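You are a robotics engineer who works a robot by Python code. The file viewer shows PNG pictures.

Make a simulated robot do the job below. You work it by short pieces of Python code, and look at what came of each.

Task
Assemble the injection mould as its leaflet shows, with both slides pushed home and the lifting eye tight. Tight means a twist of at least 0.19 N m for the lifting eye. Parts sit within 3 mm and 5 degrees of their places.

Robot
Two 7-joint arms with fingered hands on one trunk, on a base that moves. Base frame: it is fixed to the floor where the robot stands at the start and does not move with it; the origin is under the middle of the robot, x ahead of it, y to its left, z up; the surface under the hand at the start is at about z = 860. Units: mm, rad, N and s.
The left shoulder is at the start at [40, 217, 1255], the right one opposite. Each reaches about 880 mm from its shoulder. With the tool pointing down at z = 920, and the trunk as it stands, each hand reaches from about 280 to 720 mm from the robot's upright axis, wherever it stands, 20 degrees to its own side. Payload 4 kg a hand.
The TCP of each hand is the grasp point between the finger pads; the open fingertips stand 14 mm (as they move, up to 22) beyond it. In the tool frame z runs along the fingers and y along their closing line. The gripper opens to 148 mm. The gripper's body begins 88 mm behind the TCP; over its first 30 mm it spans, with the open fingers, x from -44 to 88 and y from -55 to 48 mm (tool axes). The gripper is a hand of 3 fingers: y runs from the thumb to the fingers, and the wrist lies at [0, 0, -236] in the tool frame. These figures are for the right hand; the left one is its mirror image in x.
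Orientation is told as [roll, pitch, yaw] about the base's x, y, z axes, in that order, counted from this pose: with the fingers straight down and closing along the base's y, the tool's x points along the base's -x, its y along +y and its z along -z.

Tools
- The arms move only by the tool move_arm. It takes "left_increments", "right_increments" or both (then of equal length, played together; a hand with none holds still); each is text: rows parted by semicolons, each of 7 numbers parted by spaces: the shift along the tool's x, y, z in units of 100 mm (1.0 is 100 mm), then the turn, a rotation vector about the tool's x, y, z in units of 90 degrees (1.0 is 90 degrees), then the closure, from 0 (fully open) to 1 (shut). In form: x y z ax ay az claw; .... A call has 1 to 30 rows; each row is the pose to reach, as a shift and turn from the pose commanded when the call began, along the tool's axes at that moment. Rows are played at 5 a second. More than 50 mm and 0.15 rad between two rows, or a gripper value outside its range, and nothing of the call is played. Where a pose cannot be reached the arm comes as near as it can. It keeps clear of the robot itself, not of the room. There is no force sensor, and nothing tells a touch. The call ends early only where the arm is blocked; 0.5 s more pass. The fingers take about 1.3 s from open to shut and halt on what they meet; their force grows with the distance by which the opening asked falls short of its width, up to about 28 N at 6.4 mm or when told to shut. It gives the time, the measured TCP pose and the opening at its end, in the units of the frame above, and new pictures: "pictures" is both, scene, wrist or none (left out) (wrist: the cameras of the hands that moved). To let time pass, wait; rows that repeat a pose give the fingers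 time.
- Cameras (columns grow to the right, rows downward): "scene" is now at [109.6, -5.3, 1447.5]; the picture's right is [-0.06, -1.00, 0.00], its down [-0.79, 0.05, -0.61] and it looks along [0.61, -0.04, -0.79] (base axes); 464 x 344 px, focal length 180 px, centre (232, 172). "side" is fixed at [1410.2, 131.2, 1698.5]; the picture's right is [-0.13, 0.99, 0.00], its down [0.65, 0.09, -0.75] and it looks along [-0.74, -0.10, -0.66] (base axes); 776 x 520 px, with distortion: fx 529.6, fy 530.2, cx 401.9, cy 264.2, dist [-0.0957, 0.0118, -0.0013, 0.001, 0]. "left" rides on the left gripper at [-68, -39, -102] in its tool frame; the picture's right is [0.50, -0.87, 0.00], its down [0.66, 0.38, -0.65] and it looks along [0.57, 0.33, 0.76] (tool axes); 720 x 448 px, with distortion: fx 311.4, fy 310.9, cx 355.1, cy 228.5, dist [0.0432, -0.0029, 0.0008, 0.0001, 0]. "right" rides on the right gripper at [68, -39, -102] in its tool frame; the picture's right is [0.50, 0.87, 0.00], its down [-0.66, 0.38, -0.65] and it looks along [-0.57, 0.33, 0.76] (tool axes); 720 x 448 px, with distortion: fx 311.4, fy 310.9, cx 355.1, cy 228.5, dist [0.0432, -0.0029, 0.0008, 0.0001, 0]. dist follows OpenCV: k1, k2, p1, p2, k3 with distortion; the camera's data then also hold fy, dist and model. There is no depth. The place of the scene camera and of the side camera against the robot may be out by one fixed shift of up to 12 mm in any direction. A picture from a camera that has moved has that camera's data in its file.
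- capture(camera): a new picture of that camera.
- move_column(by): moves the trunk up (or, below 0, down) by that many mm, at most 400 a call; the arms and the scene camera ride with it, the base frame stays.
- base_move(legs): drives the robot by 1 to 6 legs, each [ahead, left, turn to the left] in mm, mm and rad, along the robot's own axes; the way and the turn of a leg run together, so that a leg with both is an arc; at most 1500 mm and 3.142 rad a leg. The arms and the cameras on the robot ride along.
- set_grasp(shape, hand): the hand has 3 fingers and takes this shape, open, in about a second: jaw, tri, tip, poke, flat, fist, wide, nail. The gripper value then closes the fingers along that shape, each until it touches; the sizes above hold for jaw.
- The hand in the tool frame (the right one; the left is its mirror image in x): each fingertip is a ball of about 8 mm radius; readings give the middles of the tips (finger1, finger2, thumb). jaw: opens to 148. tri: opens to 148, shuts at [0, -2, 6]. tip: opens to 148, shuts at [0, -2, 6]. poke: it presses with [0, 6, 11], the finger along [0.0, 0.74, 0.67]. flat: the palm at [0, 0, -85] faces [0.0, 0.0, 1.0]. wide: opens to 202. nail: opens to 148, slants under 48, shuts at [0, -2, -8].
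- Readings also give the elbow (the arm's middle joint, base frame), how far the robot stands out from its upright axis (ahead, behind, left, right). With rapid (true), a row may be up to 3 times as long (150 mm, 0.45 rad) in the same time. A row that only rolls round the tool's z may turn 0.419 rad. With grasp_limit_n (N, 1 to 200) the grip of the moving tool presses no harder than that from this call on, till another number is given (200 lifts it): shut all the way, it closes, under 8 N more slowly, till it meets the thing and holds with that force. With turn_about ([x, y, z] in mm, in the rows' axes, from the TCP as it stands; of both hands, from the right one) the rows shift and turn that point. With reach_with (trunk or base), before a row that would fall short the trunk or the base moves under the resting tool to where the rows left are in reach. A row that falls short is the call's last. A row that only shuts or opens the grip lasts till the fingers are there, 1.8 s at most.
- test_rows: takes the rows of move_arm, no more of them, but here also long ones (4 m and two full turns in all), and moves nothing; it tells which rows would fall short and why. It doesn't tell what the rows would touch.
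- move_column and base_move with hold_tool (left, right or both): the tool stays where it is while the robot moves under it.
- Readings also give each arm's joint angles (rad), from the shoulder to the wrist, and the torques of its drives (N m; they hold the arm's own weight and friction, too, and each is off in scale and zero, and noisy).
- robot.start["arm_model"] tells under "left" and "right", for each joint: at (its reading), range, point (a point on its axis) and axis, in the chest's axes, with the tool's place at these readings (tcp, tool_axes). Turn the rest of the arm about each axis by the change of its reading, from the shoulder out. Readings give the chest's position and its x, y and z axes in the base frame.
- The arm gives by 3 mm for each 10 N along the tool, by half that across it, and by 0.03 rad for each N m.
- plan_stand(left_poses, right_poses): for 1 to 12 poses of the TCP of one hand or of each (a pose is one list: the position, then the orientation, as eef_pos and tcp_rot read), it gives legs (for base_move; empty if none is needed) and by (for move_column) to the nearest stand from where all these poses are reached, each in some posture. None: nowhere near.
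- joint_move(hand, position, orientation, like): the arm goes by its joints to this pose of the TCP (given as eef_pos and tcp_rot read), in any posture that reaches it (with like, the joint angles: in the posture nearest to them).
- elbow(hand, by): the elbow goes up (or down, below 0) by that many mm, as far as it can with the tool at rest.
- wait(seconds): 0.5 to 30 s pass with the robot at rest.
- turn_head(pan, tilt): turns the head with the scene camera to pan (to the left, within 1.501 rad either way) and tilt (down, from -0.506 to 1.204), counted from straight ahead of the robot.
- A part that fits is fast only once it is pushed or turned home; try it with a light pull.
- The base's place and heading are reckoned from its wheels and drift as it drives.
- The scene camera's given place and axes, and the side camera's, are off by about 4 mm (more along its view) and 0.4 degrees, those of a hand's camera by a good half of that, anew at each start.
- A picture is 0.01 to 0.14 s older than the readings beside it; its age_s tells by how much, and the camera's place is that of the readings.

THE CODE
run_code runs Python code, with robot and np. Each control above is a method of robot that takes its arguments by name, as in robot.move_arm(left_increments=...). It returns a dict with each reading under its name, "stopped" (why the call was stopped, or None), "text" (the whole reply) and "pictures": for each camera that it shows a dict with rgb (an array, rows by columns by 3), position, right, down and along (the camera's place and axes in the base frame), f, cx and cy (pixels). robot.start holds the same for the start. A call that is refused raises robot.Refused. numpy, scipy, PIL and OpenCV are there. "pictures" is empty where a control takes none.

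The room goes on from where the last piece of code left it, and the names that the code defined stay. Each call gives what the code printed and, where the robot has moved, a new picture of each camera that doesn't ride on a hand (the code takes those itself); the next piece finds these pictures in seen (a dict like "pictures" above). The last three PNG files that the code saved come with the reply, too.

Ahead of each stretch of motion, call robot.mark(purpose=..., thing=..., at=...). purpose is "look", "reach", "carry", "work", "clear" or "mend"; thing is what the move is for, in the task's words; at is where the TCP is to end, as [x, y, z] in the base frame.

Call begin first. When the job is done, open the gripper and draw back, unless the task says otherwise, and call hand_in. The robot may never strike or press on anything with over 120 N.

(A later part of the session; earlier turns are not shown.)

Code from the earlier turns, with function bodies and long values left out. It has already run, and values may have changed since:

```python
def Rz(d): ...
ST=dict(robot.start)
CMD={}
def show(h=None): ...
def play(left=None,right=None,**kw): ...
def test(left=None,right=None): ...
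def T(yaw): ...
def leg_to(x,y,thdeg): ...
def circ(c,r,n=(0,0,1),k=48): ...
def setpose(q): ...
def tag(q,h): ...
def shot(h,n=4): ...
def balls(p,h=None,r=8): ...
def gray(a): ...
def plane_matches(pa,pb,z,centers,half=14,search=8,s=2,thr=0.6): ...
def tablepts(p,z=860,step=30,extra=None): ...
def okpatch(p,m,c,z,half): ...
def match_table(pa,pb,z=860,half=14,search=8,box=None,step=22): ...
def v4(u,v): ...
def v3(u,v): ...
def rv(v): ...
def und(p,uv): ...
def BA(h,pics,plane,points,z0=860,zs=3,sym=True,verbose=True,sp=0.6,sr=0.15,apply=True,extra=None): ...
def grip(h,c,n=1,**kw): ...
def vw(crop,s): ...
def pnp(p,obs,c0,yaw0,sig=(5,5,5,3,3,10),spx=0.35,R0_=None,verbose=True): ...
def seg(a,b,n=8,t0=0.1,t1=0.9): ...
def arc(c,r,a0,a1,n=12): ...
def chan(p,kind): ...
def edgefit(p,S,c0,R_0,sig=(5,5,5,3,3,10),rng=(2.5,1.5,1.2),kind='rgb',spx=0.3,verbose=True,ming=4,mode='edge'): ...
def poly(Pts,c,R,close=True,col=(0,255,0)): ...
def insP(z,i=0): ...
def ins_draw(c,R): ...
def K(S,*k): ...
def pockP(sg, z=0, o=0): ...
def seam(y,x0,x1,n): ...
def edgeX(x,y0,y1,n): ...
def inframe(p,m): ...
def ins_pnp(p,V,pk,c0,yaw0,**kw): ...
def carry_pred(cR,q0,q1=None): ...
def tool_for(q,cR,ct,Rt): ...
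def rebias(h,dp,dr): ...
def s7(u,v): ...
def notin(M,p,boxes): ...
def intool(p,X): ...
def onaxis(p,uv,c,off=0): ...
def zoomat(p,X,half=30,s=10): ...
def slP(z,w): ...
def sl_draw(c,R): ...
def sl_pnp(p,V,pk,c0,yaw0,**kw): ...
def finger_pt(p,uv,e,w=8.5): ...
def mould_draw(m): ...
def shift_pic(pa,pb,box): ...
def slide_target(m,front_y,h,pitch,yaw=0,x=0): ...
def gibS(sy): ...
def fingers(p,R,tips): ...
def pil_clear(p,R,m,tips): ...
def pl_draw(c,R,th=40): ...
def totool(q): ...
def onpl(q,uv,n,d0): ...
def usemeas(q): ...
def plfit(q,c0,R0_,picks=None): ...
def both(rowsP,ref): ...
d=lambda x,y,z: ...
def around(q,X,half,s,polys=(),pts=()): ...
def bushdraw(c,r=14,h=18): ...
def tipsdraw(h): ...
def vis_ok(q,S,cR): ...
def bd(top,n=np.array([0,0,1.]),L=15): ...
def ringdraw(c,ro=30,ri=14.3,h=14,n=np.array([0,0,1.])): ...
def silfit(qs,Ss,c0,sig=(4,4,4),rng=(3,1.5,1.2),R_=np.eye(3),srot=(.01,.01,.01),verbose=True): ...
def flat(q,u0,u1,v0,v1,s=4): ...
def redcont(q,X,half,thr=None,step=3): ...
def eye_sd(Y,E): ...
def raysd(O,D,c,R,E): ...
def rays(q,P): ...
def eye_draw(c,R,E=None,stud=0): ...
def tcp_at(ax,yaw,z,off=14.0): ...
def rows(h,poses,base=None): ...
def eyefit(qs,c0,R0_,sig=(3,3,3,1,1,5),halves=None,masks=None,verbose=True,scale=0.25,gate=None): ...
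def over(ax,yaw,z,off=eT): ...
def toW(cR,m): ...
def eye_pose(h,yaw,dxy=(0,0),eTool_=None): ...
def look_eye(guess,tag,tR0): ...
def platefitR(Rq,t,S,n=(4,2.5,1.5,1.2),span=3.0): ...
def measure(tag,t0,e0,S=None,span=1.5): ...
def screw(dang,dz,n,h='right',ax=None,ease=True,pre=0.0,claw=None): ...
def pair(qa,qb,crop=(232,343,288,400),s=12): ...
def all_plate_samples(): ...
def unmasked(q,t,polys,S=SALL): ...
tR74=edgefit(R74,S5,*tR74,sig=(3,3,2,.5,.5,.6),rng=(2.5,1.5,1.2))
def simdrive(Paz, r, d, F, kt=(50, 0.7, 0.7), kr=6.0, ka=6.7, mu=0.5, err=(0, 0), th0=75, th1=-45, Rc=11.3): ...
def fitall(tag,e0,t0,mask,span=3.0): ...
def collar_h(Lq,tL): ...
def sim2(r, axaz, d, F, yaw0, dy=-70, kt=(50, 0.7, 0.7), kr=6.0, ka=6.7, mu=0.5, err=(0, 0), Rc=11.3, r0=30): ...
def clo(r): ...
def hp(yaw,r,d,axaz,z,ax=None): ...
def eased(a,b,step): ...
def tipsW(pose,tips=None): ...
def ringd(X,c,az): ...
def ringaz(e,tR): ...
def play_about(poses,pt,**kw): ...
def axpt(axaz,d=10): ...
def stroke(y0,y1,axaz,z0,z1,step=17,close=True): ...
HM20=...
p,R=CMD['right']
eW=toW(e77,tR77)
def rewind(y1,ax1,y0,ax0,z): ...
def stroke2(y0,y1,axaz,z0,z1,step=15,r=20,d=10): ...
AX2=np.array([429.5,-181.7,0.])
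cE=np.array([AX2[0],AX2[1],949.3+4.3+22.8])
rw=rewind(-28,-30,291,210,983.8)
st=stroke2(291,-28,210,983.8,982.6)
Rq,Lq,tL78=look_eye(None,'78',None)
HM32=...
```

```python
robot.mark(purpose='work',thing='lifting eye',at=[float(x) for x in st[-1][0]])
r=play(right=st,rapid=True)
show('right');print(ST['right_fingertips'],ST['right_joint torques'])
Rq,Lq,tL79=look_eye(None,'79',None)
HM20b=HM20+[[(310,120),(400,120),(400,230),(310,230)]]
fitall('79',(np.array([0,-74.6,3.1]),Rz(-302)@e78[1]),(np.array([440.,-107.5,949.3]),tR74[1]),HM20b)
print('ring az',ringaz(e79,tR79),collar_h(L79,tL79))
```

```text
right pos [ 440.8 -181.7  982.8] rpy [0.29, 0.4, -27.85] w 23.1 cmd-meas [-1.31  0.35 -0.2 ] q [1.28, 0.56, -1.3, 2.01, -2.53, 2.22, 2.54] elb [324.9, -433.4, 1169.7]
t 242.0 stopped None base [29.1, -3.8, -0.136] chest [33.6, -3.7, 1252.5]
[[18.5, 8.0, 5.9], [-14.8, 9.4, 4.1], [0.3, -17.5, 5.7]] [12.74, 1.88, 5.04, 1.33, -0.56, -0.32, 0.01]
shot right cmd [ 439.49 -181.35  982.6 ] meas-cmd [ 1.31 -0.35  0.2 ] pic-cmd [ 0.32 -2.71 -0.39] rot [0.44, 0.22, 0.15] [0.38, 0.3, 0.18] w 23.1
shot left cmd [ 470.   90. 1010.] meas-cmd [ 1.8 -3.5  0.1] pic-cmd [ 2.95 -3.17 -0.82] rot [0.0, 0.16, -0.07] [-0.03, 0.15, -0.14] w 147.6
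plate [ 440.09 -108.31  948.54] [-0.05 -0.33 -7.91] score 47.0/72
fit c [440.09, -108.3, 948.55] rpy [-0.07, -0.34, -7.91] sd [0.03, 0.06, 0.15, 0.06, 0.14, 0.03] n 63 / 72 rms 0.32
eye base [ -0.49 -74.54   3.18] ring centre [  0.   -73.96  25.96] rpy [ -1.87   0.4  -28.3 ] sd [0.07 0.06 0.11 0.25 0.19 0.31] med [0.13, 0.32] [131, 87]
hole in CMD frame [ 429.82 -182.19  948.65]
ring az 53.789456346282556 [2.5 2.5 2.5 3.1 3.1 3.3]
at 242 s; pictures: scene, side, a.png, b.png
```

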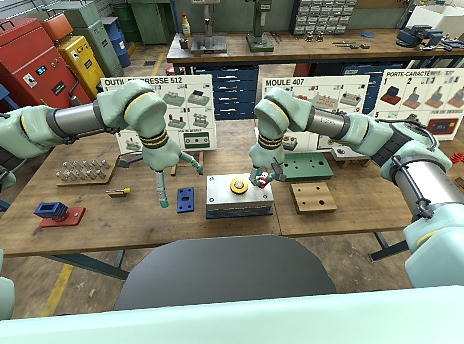

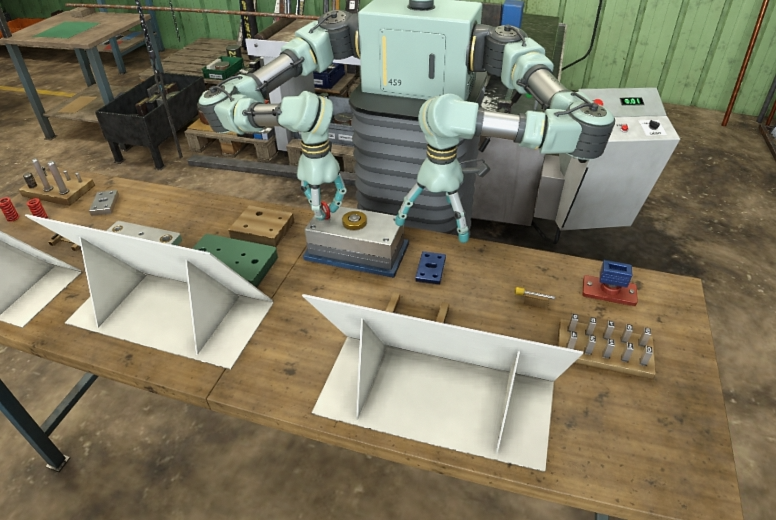

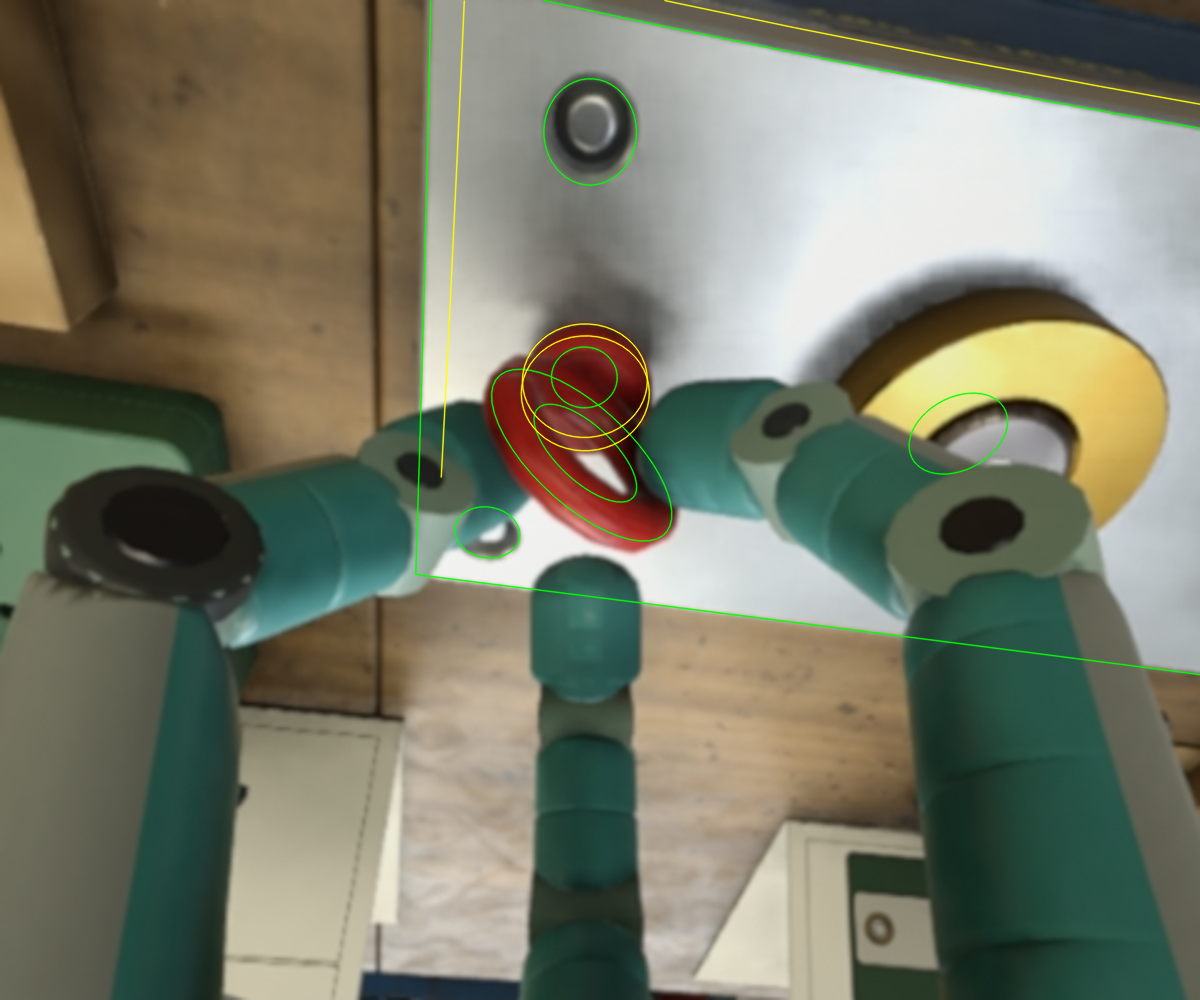

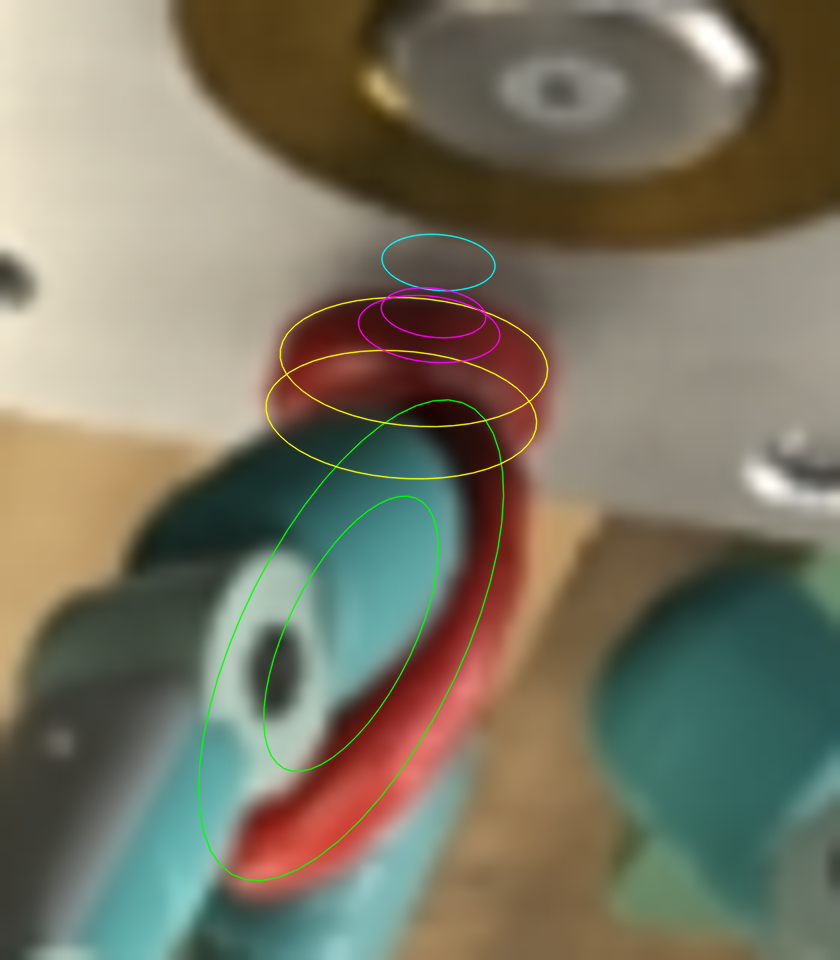

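```python
AX2=np.array([429.6,-182.0,0.])
cE=np.array([AX2[0],AX2[1],949.2+3.0+22.8])
rw=rewind(-28,210,289,90,982.6)
def stroke2(y0,y1,axaz,z0,z1,step=15,r=21.5,d=10):
    out=[hp(y0-1,26,9,axaz,z0),hp(y0-5,r,d,axaz,z0)];ya=y0-5
    for y in eased(ya,y1,step): out.append(hp(y,r,d,axaz,z0+(z1-z0)*(ya-y)/(ya-y1)))
    return out
st=stroke2(289,-28,90,982.6,981.4)
for q in rw[:4]+rw[-3:]+st[:3]: print(ringd(tipsW(q),cE,53.8))
robot.mark(purpose='work',thing='lifting eye',at=[float(x) for x in rw[-1][0]])
r=play(right=rw,rapid=True)
show('right');print(ST['right_fingertips'])
Rq,Lq,tL80=look_eye(None,'80',None)
fitall('80',(np.array([0,-74.6,3.0]),e79[1]),(np.array([439.,-108.5,949.]),tR74[1]),HM32)
print('ring az',ringaz(e80,tR80),collar_h(L80,tL80))
```

```text
[ 1.67 12.82  0.16]
[11.79 15.58  4.61]
[25.   14.65 13.27]
[22.14 11.64 20.51]
[11.75 19.75 22.91]
[10.8  22.64 18.58]
[ 7.6  17.73 15.  ]
[ 4.14  9.18 12.85]
[ 2.06  3.2  10.49]
[ 0.43  1.59 12.01]
right pos [ 424.2 -186.1  982.6] rpy [-0.23, 0.0, -70.99] w 46.2 cmd-meas [0.2  2.31 0.  ] q [1.86, 0.52, -2.06, 2.08, -1.9, 1.37, -2.52] elb [332.7, -428.3, 1329.9]
t 246.1 stopped None base [29.2, -3.9, -0.138] chest [33.7, -4.6, 1250.1]
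[[24.9, 14.8, 4.8], [-24.8, 15.8, 4.1], [-0.1, -30.4, 6.0]]
shot right cmd [ 424.4  -183.79  982.6 ] meas-cmd [-0.2  -2.31  0.  ] pic-cmd [ 1.74 -4.14  0.99] rot [-0.07, 0.22, 0.01] [-0.04, 0.24, -0.06] w 46.2
shot left cmd [ 470.   90. 1010.] meas-cmd [ 2.  -3.7  0. ] pic-cmd [ 3.11 -3.35 -0.84] rot [0.0, 0.16, -0.18] [-0.02, 0.16, -0.16] w 147.6
plate [ 439.4  -109.24  948.99] [-0.11 -0.21 -7.71] score 24.2/35
fit c [439.47, -109.42, 948.71] rpy [-0.19, -0.4, -7.76] sd [0.12, 0.32, 0.42, 0.14, 0.32, 0.1] n 25 / 35 rms 0.05
eye base [ -0.64 -72.27   3.41] ring centre [  0.03 -72.6   26.18] rpy [ -0.17   1.87 -31.  ] sd [0.09 0.08 0.14 0.22 0.18 0.39] med [0.18, 0.52] [166, 62]
hole in CMD frame [ 429.4  -183.34  948.97]
ring az 51.245209951703515 [2.6 2.7 2.7 3.1 3.2 3.3]
at 246 s; pictures: scene, side, a.png, b.png
```

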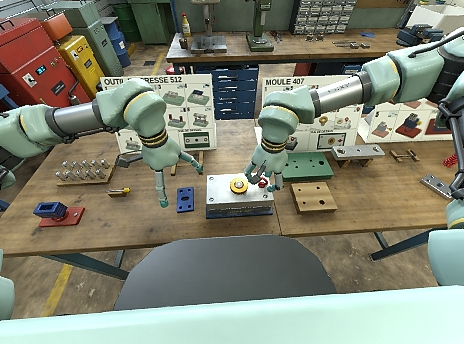

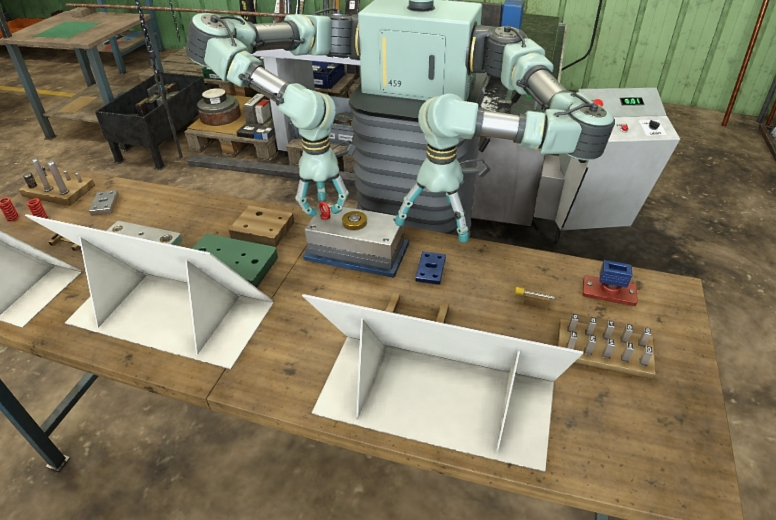

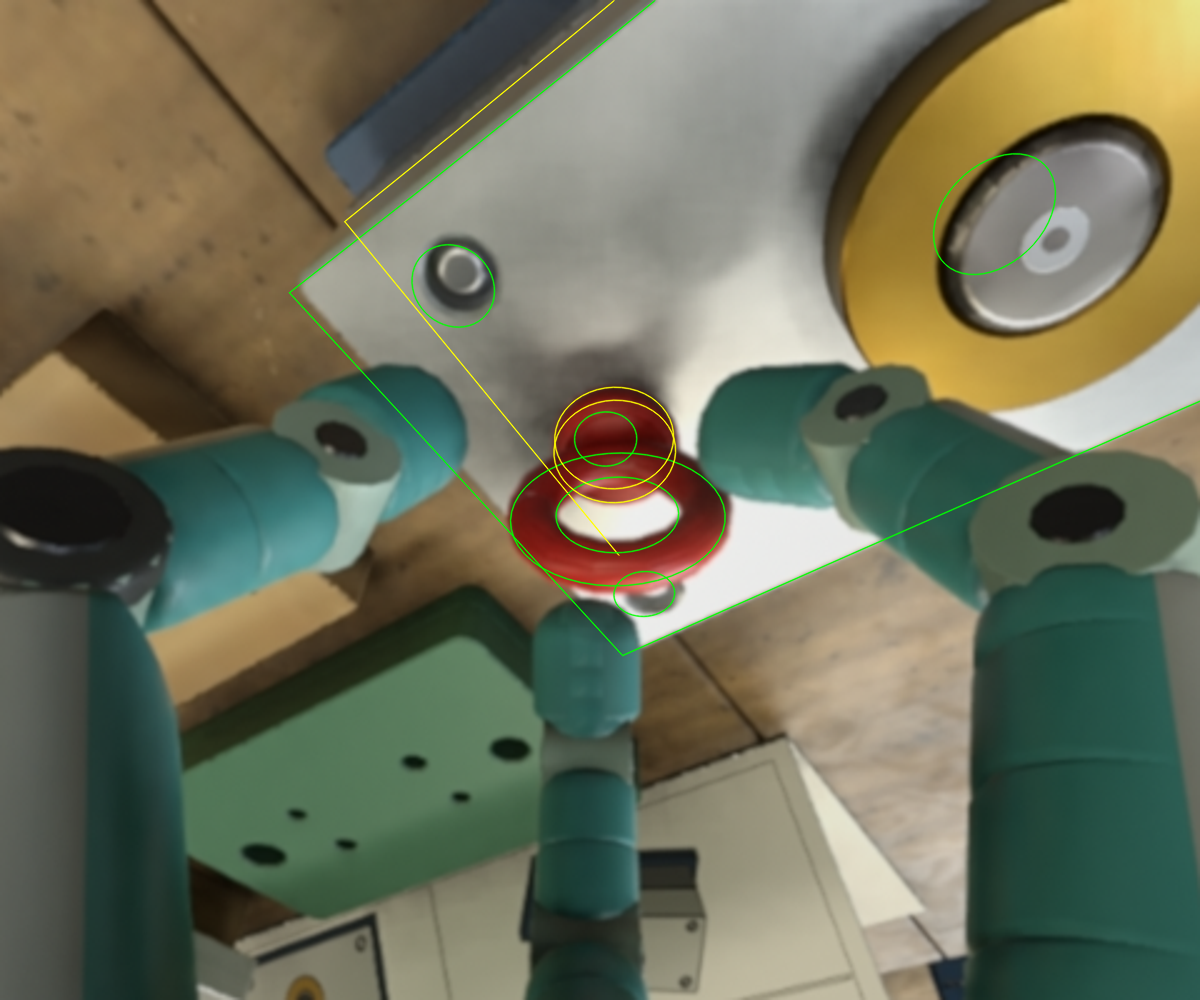

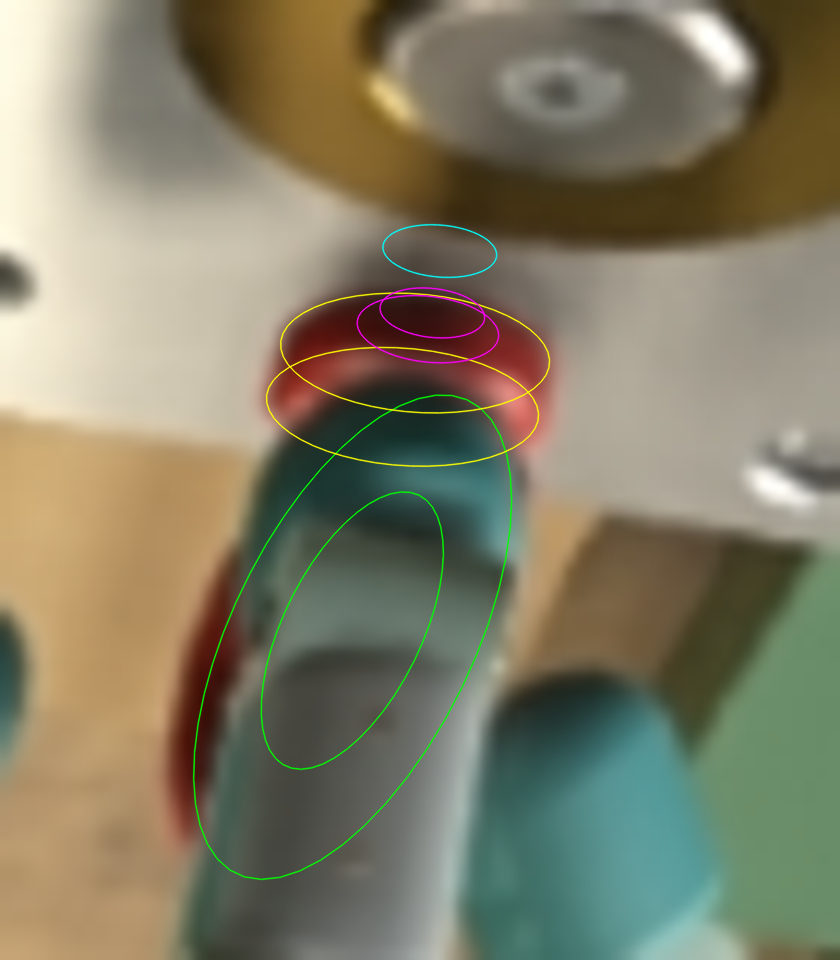

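```python
robot.mark(purpose='work',thing='lifting eye',at=[float(x) for x in st[-1][0]])
r=play(right=st,rapid=True)
show('right');print(ST['right_fingertips'],ST['right_joint torques'])
Rq,Lq,tL81=look_eye(None,'81',None)
HM20c=HM20+[[(310,150),(420,150),(420,270),(310,270)]]
fitall('81',(np.array([0,-74.6,1.7]),Rz(-296)@e79[1]),(np.array([440.,-107.8,949.0]),tR74[1]),HM20c)
print('ring az',ringaz(e81,tR81),collar_h(L81,tL81))
```

```text
right pos [ 425.6 -193.5  981.2] rpy [0.11, 0.0, -27.9] w 26.4 cmd-meas [-0.69  2.67  0.2 ] q [1.28, 0.6, -1.29, 2.08, -2.53, 2.23, 2.56] elb [317.9, -445.1, 1167.9]
t 251.7 stopped None base [29.2, -3.9, -0.138] chest [33.7, -4.8, 1250.1]
[[18.3, 9.9, 5.8], [-17.6, 10.2, 6.0], [-0.6, -22.5, 5.0]] [11.91, 1.49, 5.47, 2.04, 0.13, 0.11, 0.09]
shot right cmd [ 424.91 -190.83  981.4 ] meas-cmd [ 0.69 -2.67 -0.2 ] pic-cmd [-0.35 -3.34  1.1 ] rot [0.1, -0.05, 0.1] [0.03, -0.0, -0.02] w 26.4
shot left cmd [ 470.   90. 1010.] meas-cmd [ 1.9 -3.9  0.1] pic-cmd [ 3.03 -3.54 -0.84] rot [0.0, 0.16, -0.18] [-0.01, 0.15, -0.16] w 147.6
plate [ 440.   -106.99  949.01] [ 0.12  0.22 -7.68] score 44.8/71
fit c [440.12, -106.9, 948.69] rpy [0.15, 0.0, -7.68] sd [0.07, 0.06, 0.19, 0.07, 0.14, 0.03] n 60 / 71 rms 0.27
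eye base [ -0.68 -74.04   2.13] ring centre [  0.04 -74.02  24.9 ] rpy [ 0.97  1.54 33.64] sd [0.06 0.05 0.07 0.25 0.21 0.29] med [0.18, 0.35] [134, 142]
hole in CMD frame [ 430.16 -180.83  948.49]
ring az 115.93678125779147 [1.9 2.  1.9 1.8 2.1 2.2]
at 252 s; pictures: scene, side, a.png, b.png
```

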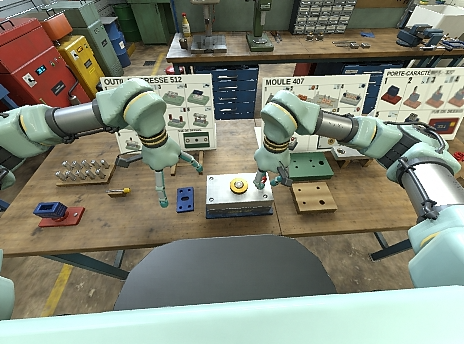

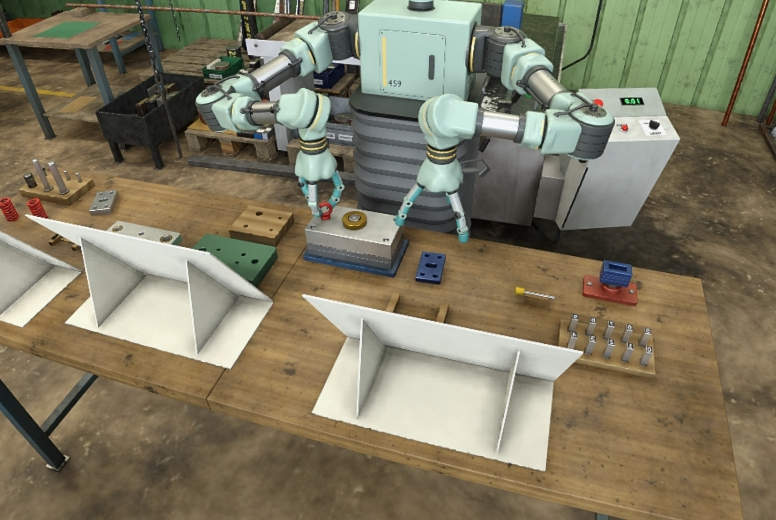

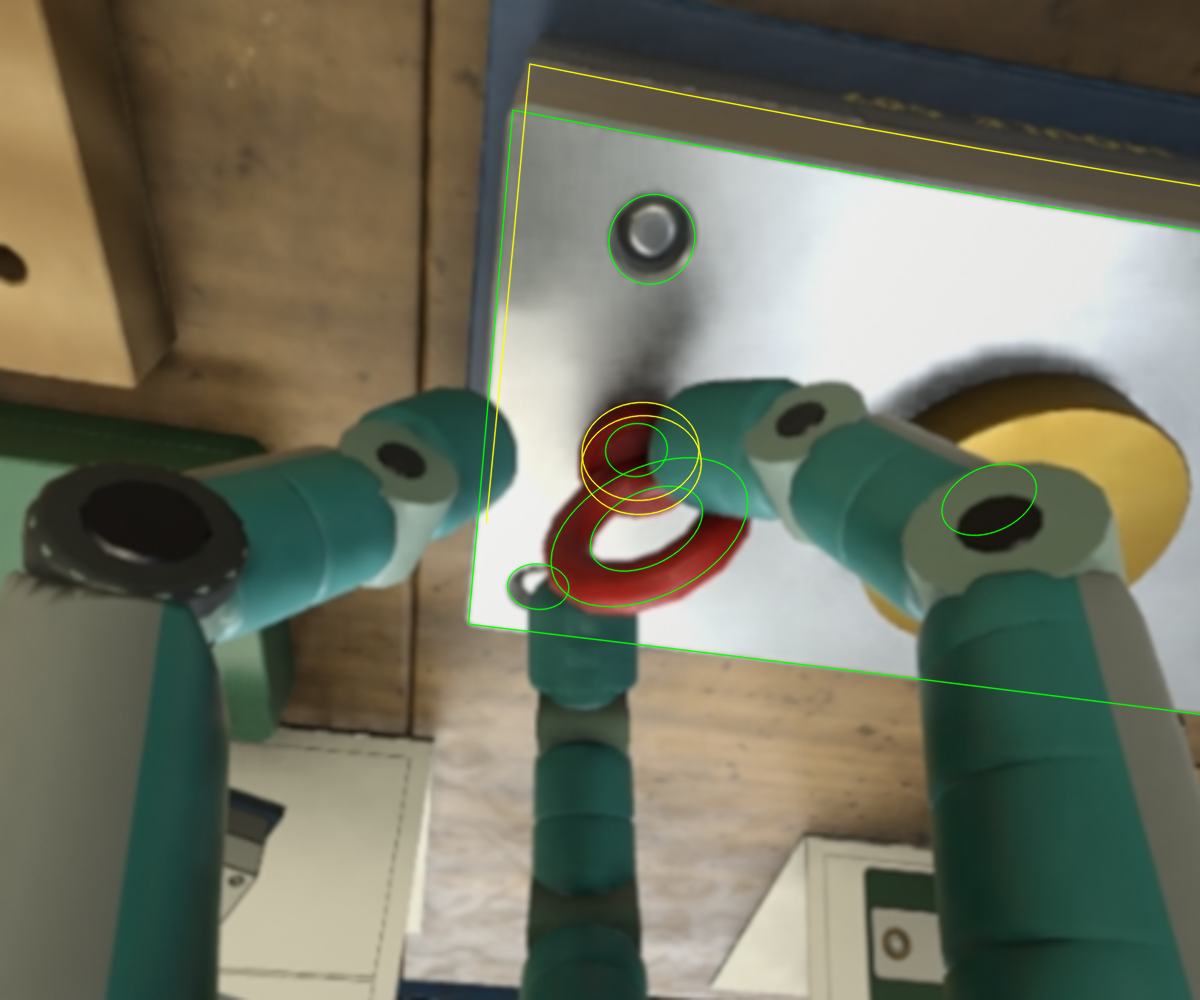

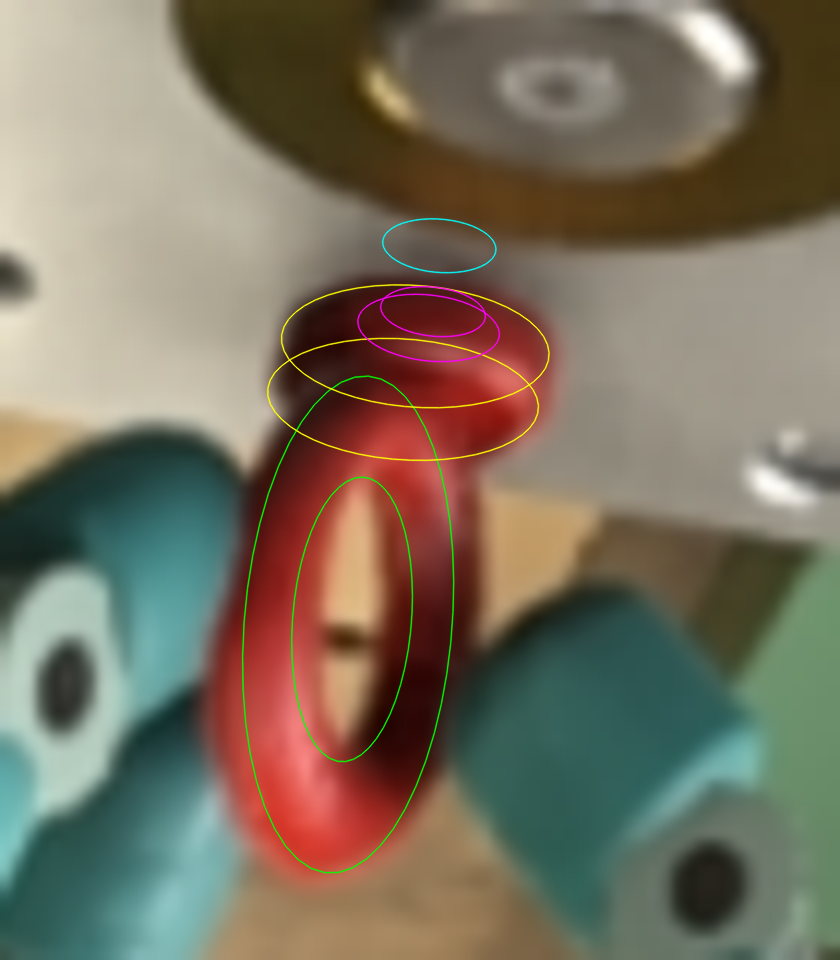

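```python
AX2=np.array([429.7,-181.5,0.])
cE=np.array([AX2[0],AX2[1],949.0+2.0+22.8])
rw=rewind(-28,90,289,-30,981.6)
st=stroke2(289,-28,-30,981.6,980.4)
for q in rw[:4]+rw[-3:]+st[:3]: print(ringd(tipsW(q),cE,115.9))
robot.mark(purpose='work',thing='lifting eye',at=[float(x) for x in rw[-1][0]])
r=play(right=rw,rapid=True)
show('right');print(ST['right_fingertips'])
Rq,Lq,tL82=look_eye(None,'82',None)
fitall('82',(np.array([0,-74.6,2.0]),e81[1]),(np.array([439.7,-107.3,949.]),tR74[1]),HM32,span=1.5)
print('ring az',ringaz(e82,tR82),collar_h(L82,tL82))
```

```text
[-0.37  1.15 13.34]
[ 4.14 11.26 16.05]
[12.82 24.91 14.99]
[19.99 22.67 11.72]
[23.44 11.86 19.24]
[19.07 10.56 22.12]
[15.44  7.16 17.21]
[13.3   3.62  8.66]
[10.97  1.53  2.68]
[12.52 -0.1   1.06]
right pos [ 431.8 -176.5  982.3] rpy [0.0, -0.11, -70.99] w 47.7 cmd-meas [-1.05  0.4  -0.7 ] q [1.86, 0.49, -2.06, 2.05, -1.89, 1.36, -2.51] elb [340.9, -414.0, 1330.4]
t 255.8 stopped None base [29.2, -3.8, -0.138] chest [33.8, -4.5, 1250.1]
[[28.0, 15.8, 5.4], [-28.4, 16.5, 5.7], [0.0, -30.8, 6.0]]
shot right cmd [ 430.75 -176.1   981.6 ] meas-cmd [ 1.05 -0.4   0.7 ] pic-cmd [ 0.4  -2.36  0.54] rot [-0.11, -0.04, 0.01] [-0.02, -0.03, -0.03] w 47.7
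shot left cmd [ 470.   90. 1010.] meas-cmd [ 2.  -3.6  0. ] pic-cmd [ 3.11 -3.26 -0.83] rot [0.0, 0.16, -0.18] [-0.02, 0.16, -0.16] w 147.6
plate [ 438.01 -108.62  949.85] [ 0.05 -0.42 -7.62] score 24.3/35
fit c [438.05, -108.85, 949.51] rpy [-0.04, -0.7, -7.65] sd [0.13, 0.25, 0.33, 0.17, 0.26, 0.12] n 27 / 35 rms 0.11
eye base [  0.42 -73.76   1.9 ] ring centre [  0.9  -74.84  24.66] rpy [ 2.9  -0.65 36.72] sd [0.1  0.17 0.17 0.4  0.29 0.4 ] med [0.14, 0.21] [92, 72]
hole in CMD frame [ 428.11 -182.78  949.56]
ring az 119.13074886417787 [-4.  -4.  -4.   1.8  2.   2. ]
at 256 s; pictures: scene, side, a.png, b.png
```

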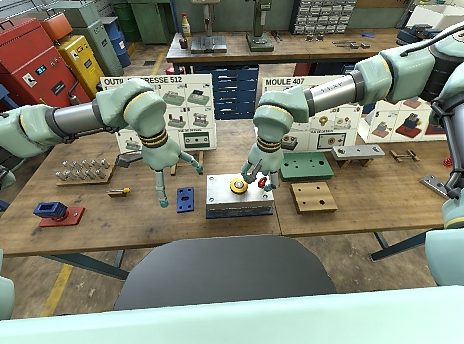

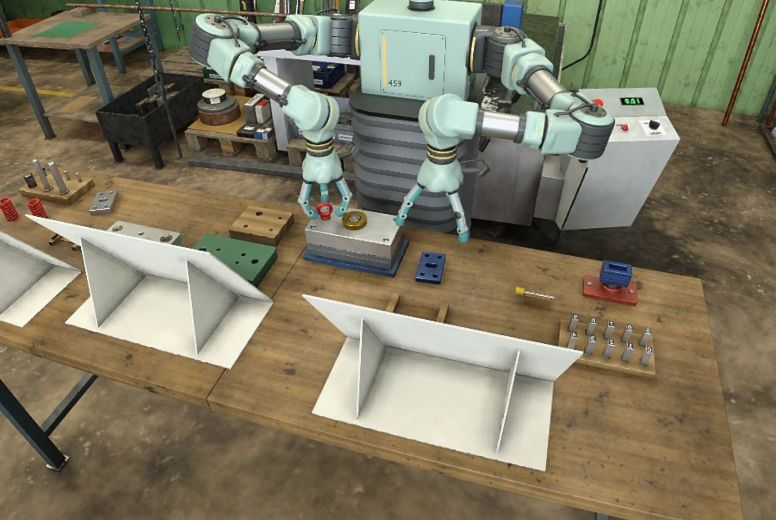

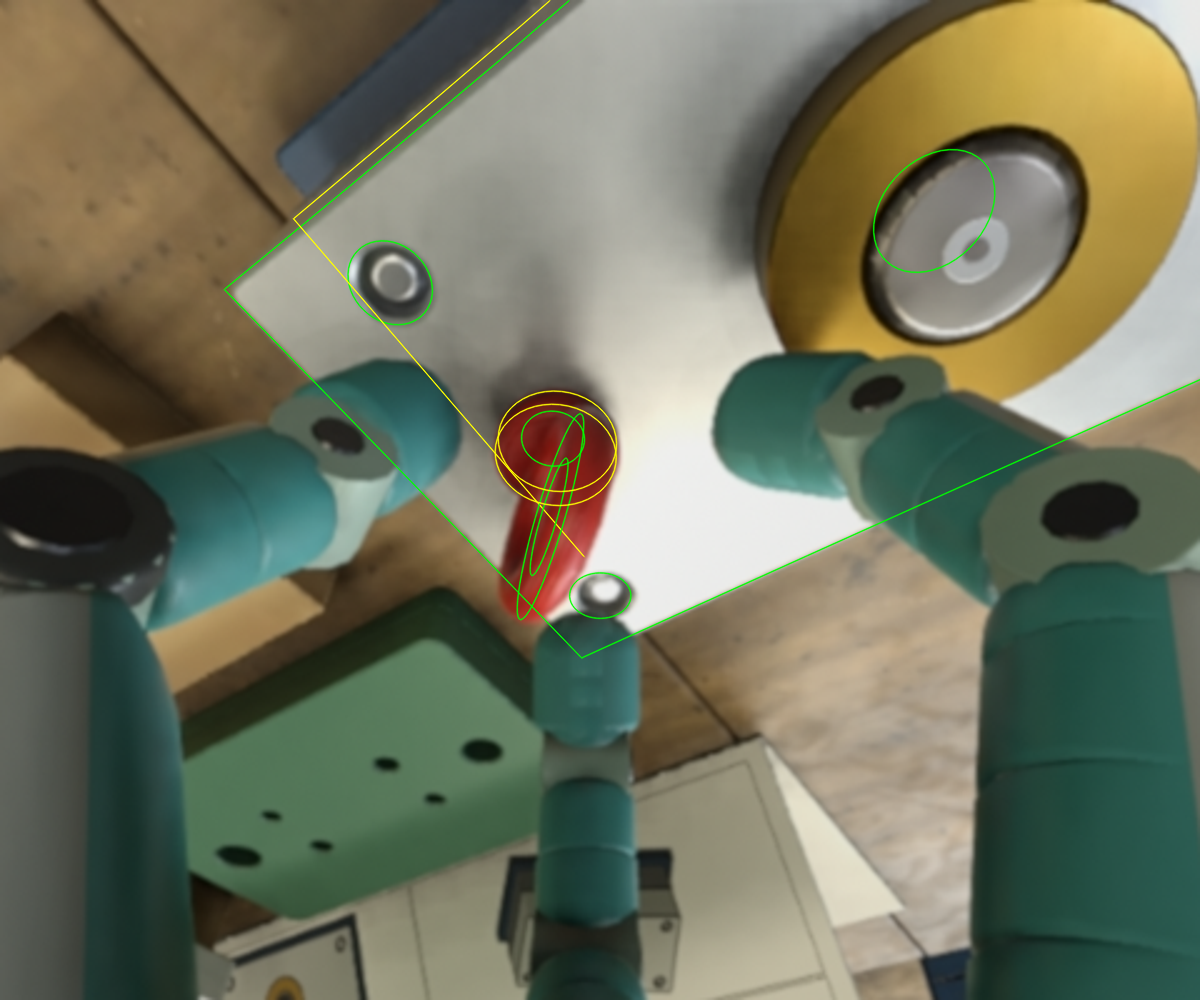

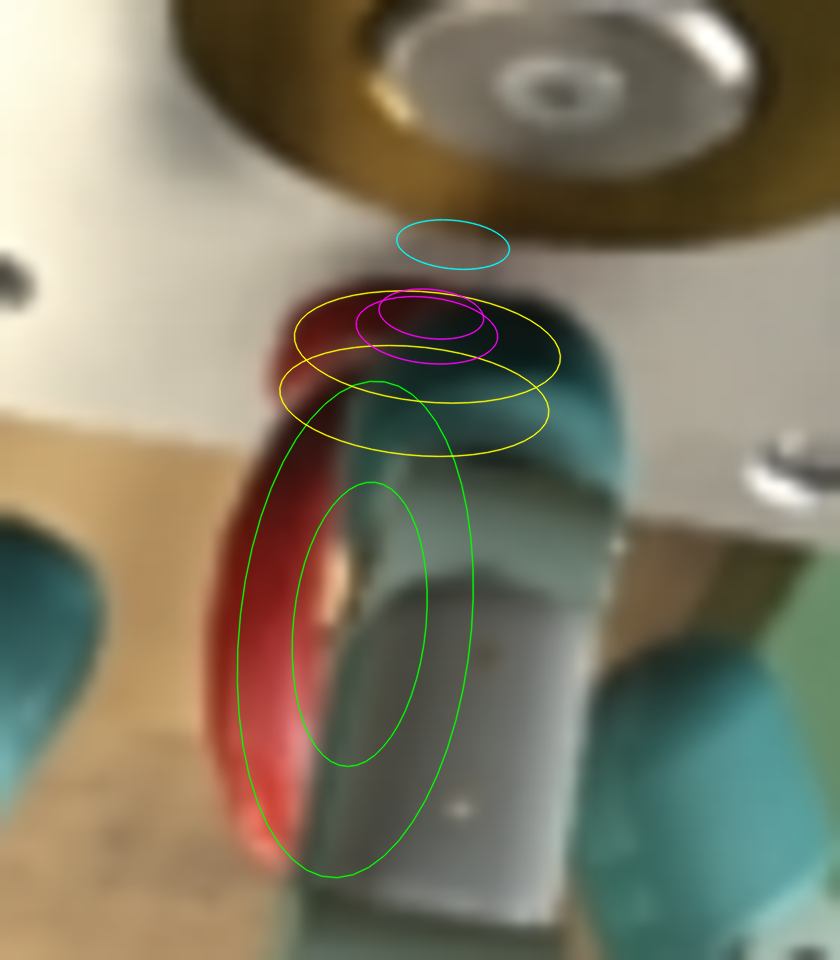

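```python
robot.mark(purpose='work',thing='lifting eye',at=[float(x) for x in st[-1][0]])
r=play(right=st,rapid=True)
show('right');print(ST['right_fingertips'],ST['right_joint torques'])
Rq,Lq,tL83=look_eye(None,'83',None)
fitall('83',(np.array([0,-74.6,0.7]),Rz(-298)@e81[1]),(np.array([440.,-107.3,949.0]),tR74[1]),HM20)
print('ring az',ringaz(e83,tR83),collar_h(L83,tL83))
```

```text
right pos [ 424.8 -172.4  981.9] rpy [-0.17, 0.06, -28.02] w 28.3 cmd-meas [-0.4  -0.62 -1.5 ] q [1.29, 0.55, -1.32, 2.08, -2.52, 2.21, 2.61] elb [328.0, -431.0, 1167.8]
t 261.4 stopped None base [29.1, -3.8, -0.138] chest [33.5, -2.2, 1250.8]
[[18.4, 10.4, 6.1], [-12.6, 15.5, 4.4], [-0.2, -27.1, 6.3]] [12.76, 3.83, 5.53, -0.24, -1.92, -0.77, 0.23]
shot right cmd [ 424.4  -173.02  980.4 ] meas-cmd [0.4  0.62 1.5 ] pic-cmd [-1.11 -1.17  0.07] rot [-0.12, 0.13, -0.02] [-0.12, 0.09, -0.07] w 28.3
shot left cmd [ 470.   90. 1010.] meas-cmd [ 0.3 -1.  -1.1] pic-cmd [ 1.3  -1.04 -1.32] rot [-0.04, 0.12, -0.18] [-0.01, 0.09, -0.18] w 147.6
plate [ 442.44 -107.99  948.74] [-0.1  -0.32 -7.83] score 51.9/87
fit c [442.27, -108.49, 949.03] rpy [-0.04, -0.2, -7.8] sd [0.05, 0.1, 0.1, 0.05, 0.08, 0.03] n 66 / 87 rms 0.31
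eye base [ -0.53 -75.53   0.78] ring centre [  1.13 -74.15  23.46] rpy [ 4.67  2.82 98.56] sd [0.16 0.08 0.1  0.23 0.58 0.8 ] med [0.23, 0.43] [63, 85]
hole in CMD frame [ 432.14 -182.4   949.08]
ring az 0.5179345686822785 [0.2 0.3 0.6 1.1 0.9 0.8]
at 261 s; pictures: scene, side, a.png, b.png
```

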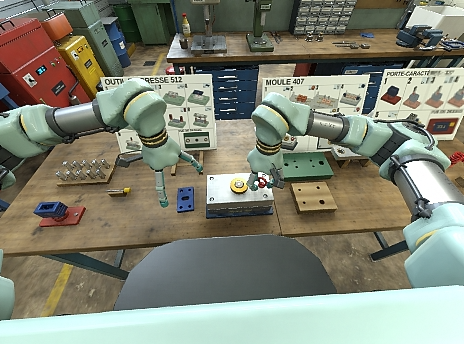

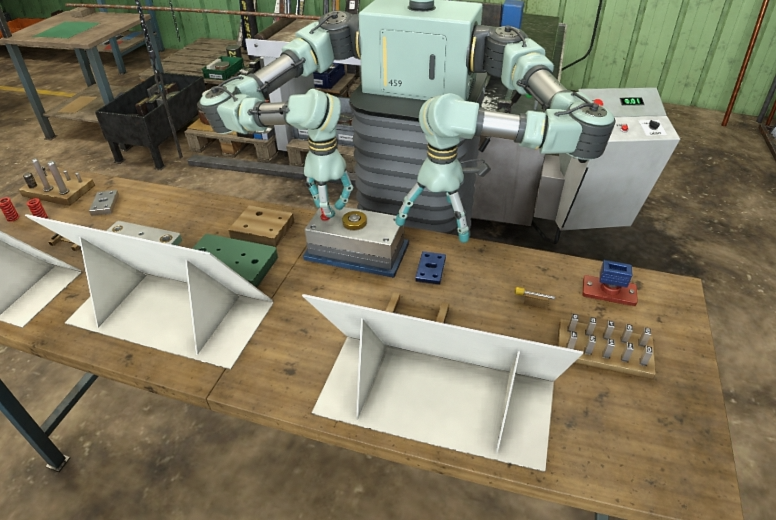

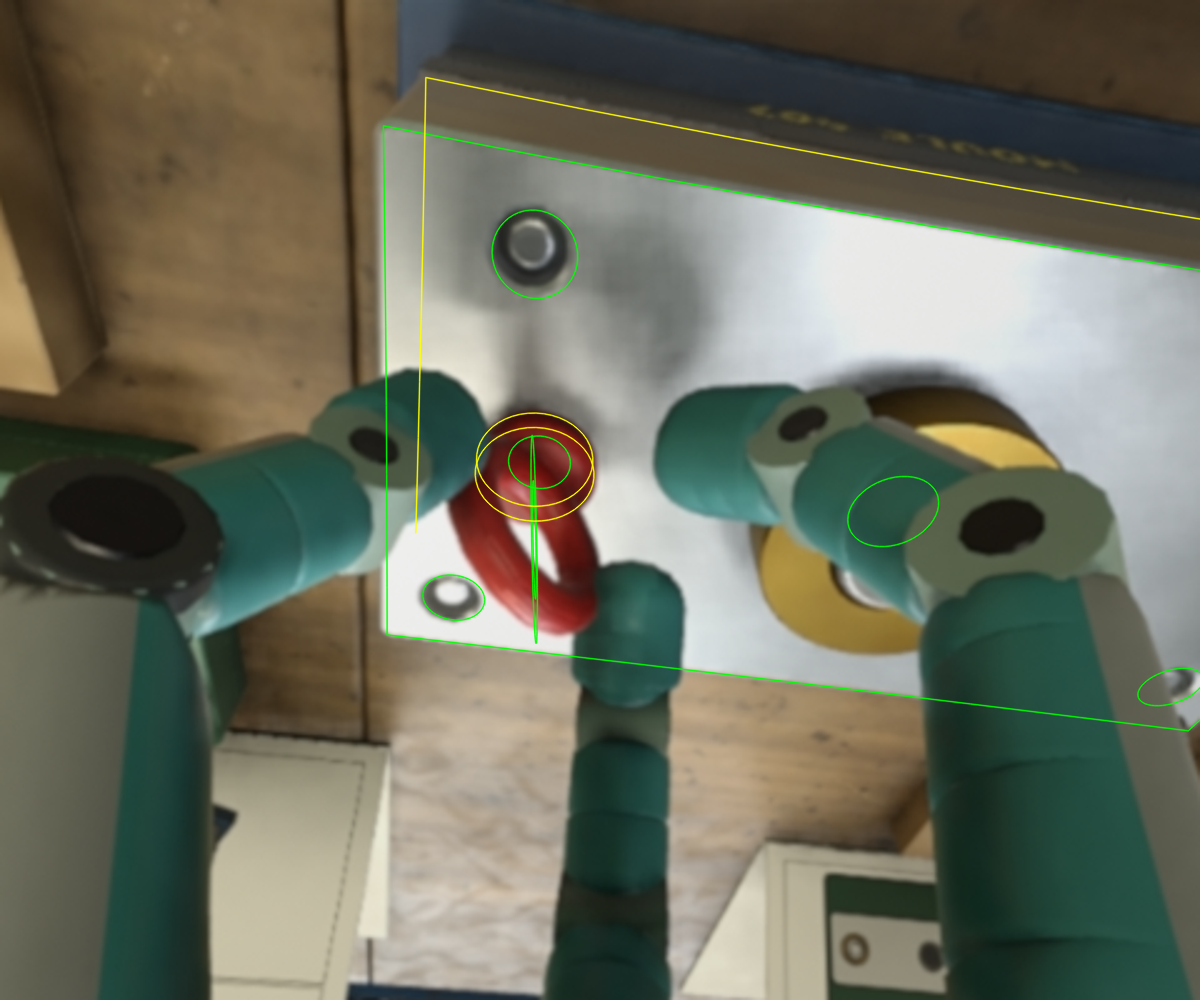

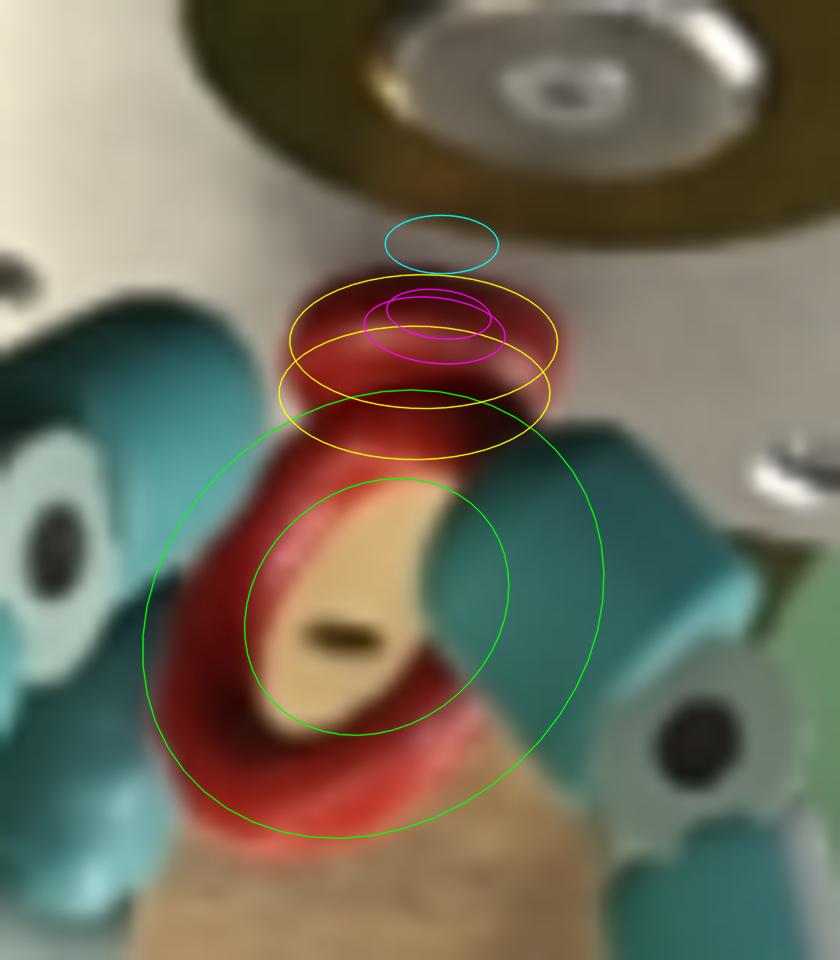

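```python
tq83=np.array(ST['right_joint torques'])
fitall('83',(np.array([0,-74.6,0.5]),Rz(-262)@e81[1]),(np.array([442.3,-107.5,949.0]),tR74[1]),HM20,span=1.0)
print('ring az',ringaz(e83,tR83))
p,R=CMD['right'];eW=toW(e83,tR83);print('eye in tool',R.T@(eW[0]+[0,0,22.8]-p))
for f in ST['right_fingertips']:
    X=eW[1].T@(p+R@np.array(f)-eW[0]);rr=np.hypot(X[1],X[2]-22.8);print(X,'dist',np.hypot(rr-14.53,X[0]))
tq=[]
for i in range(12):
    c=robot.capture(camera='right');tq.append(c.get('right_joint torques'))
print(np.array(tq))
print(c['text'])
```

```text
plate [ 442.11 -109.04  949.27] [ 0.06 -0.11 -7.75] score 56.4/89
fit c [442.04, -109.24, 949.37] rpy [0.09, -0.1, -7.76] sd [0.03, 0.05, 0.07, 0.04, 0.07, 0.02] n 84 / 89 rms 0.34
eye base [ -0.37 -74.63   0.69] ring centre [  0.24 -74.24  23.46] rpy [  1.77  -0.36 134.46] sd [0.08 0.06 0.09 0.24 0.29 0.29] med [0.15, 0.28] [114, 123]
hole in CMD frame [ 431.97 -183.16  949.25]
ring az 36.71373217718161
eye in tool [-11.11  -5.55   7.66]
[33.64 -1.12 24.2 ] dist 35.975728106847306
[  7.81 -18.92  26.57] dist 9.143706037380642
[ 0.8  24.83 23.46] dist 10.3355793016727
[None None None None None None None None None None None None]
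taken
at 261 s; pictures: a.png, b.png
```

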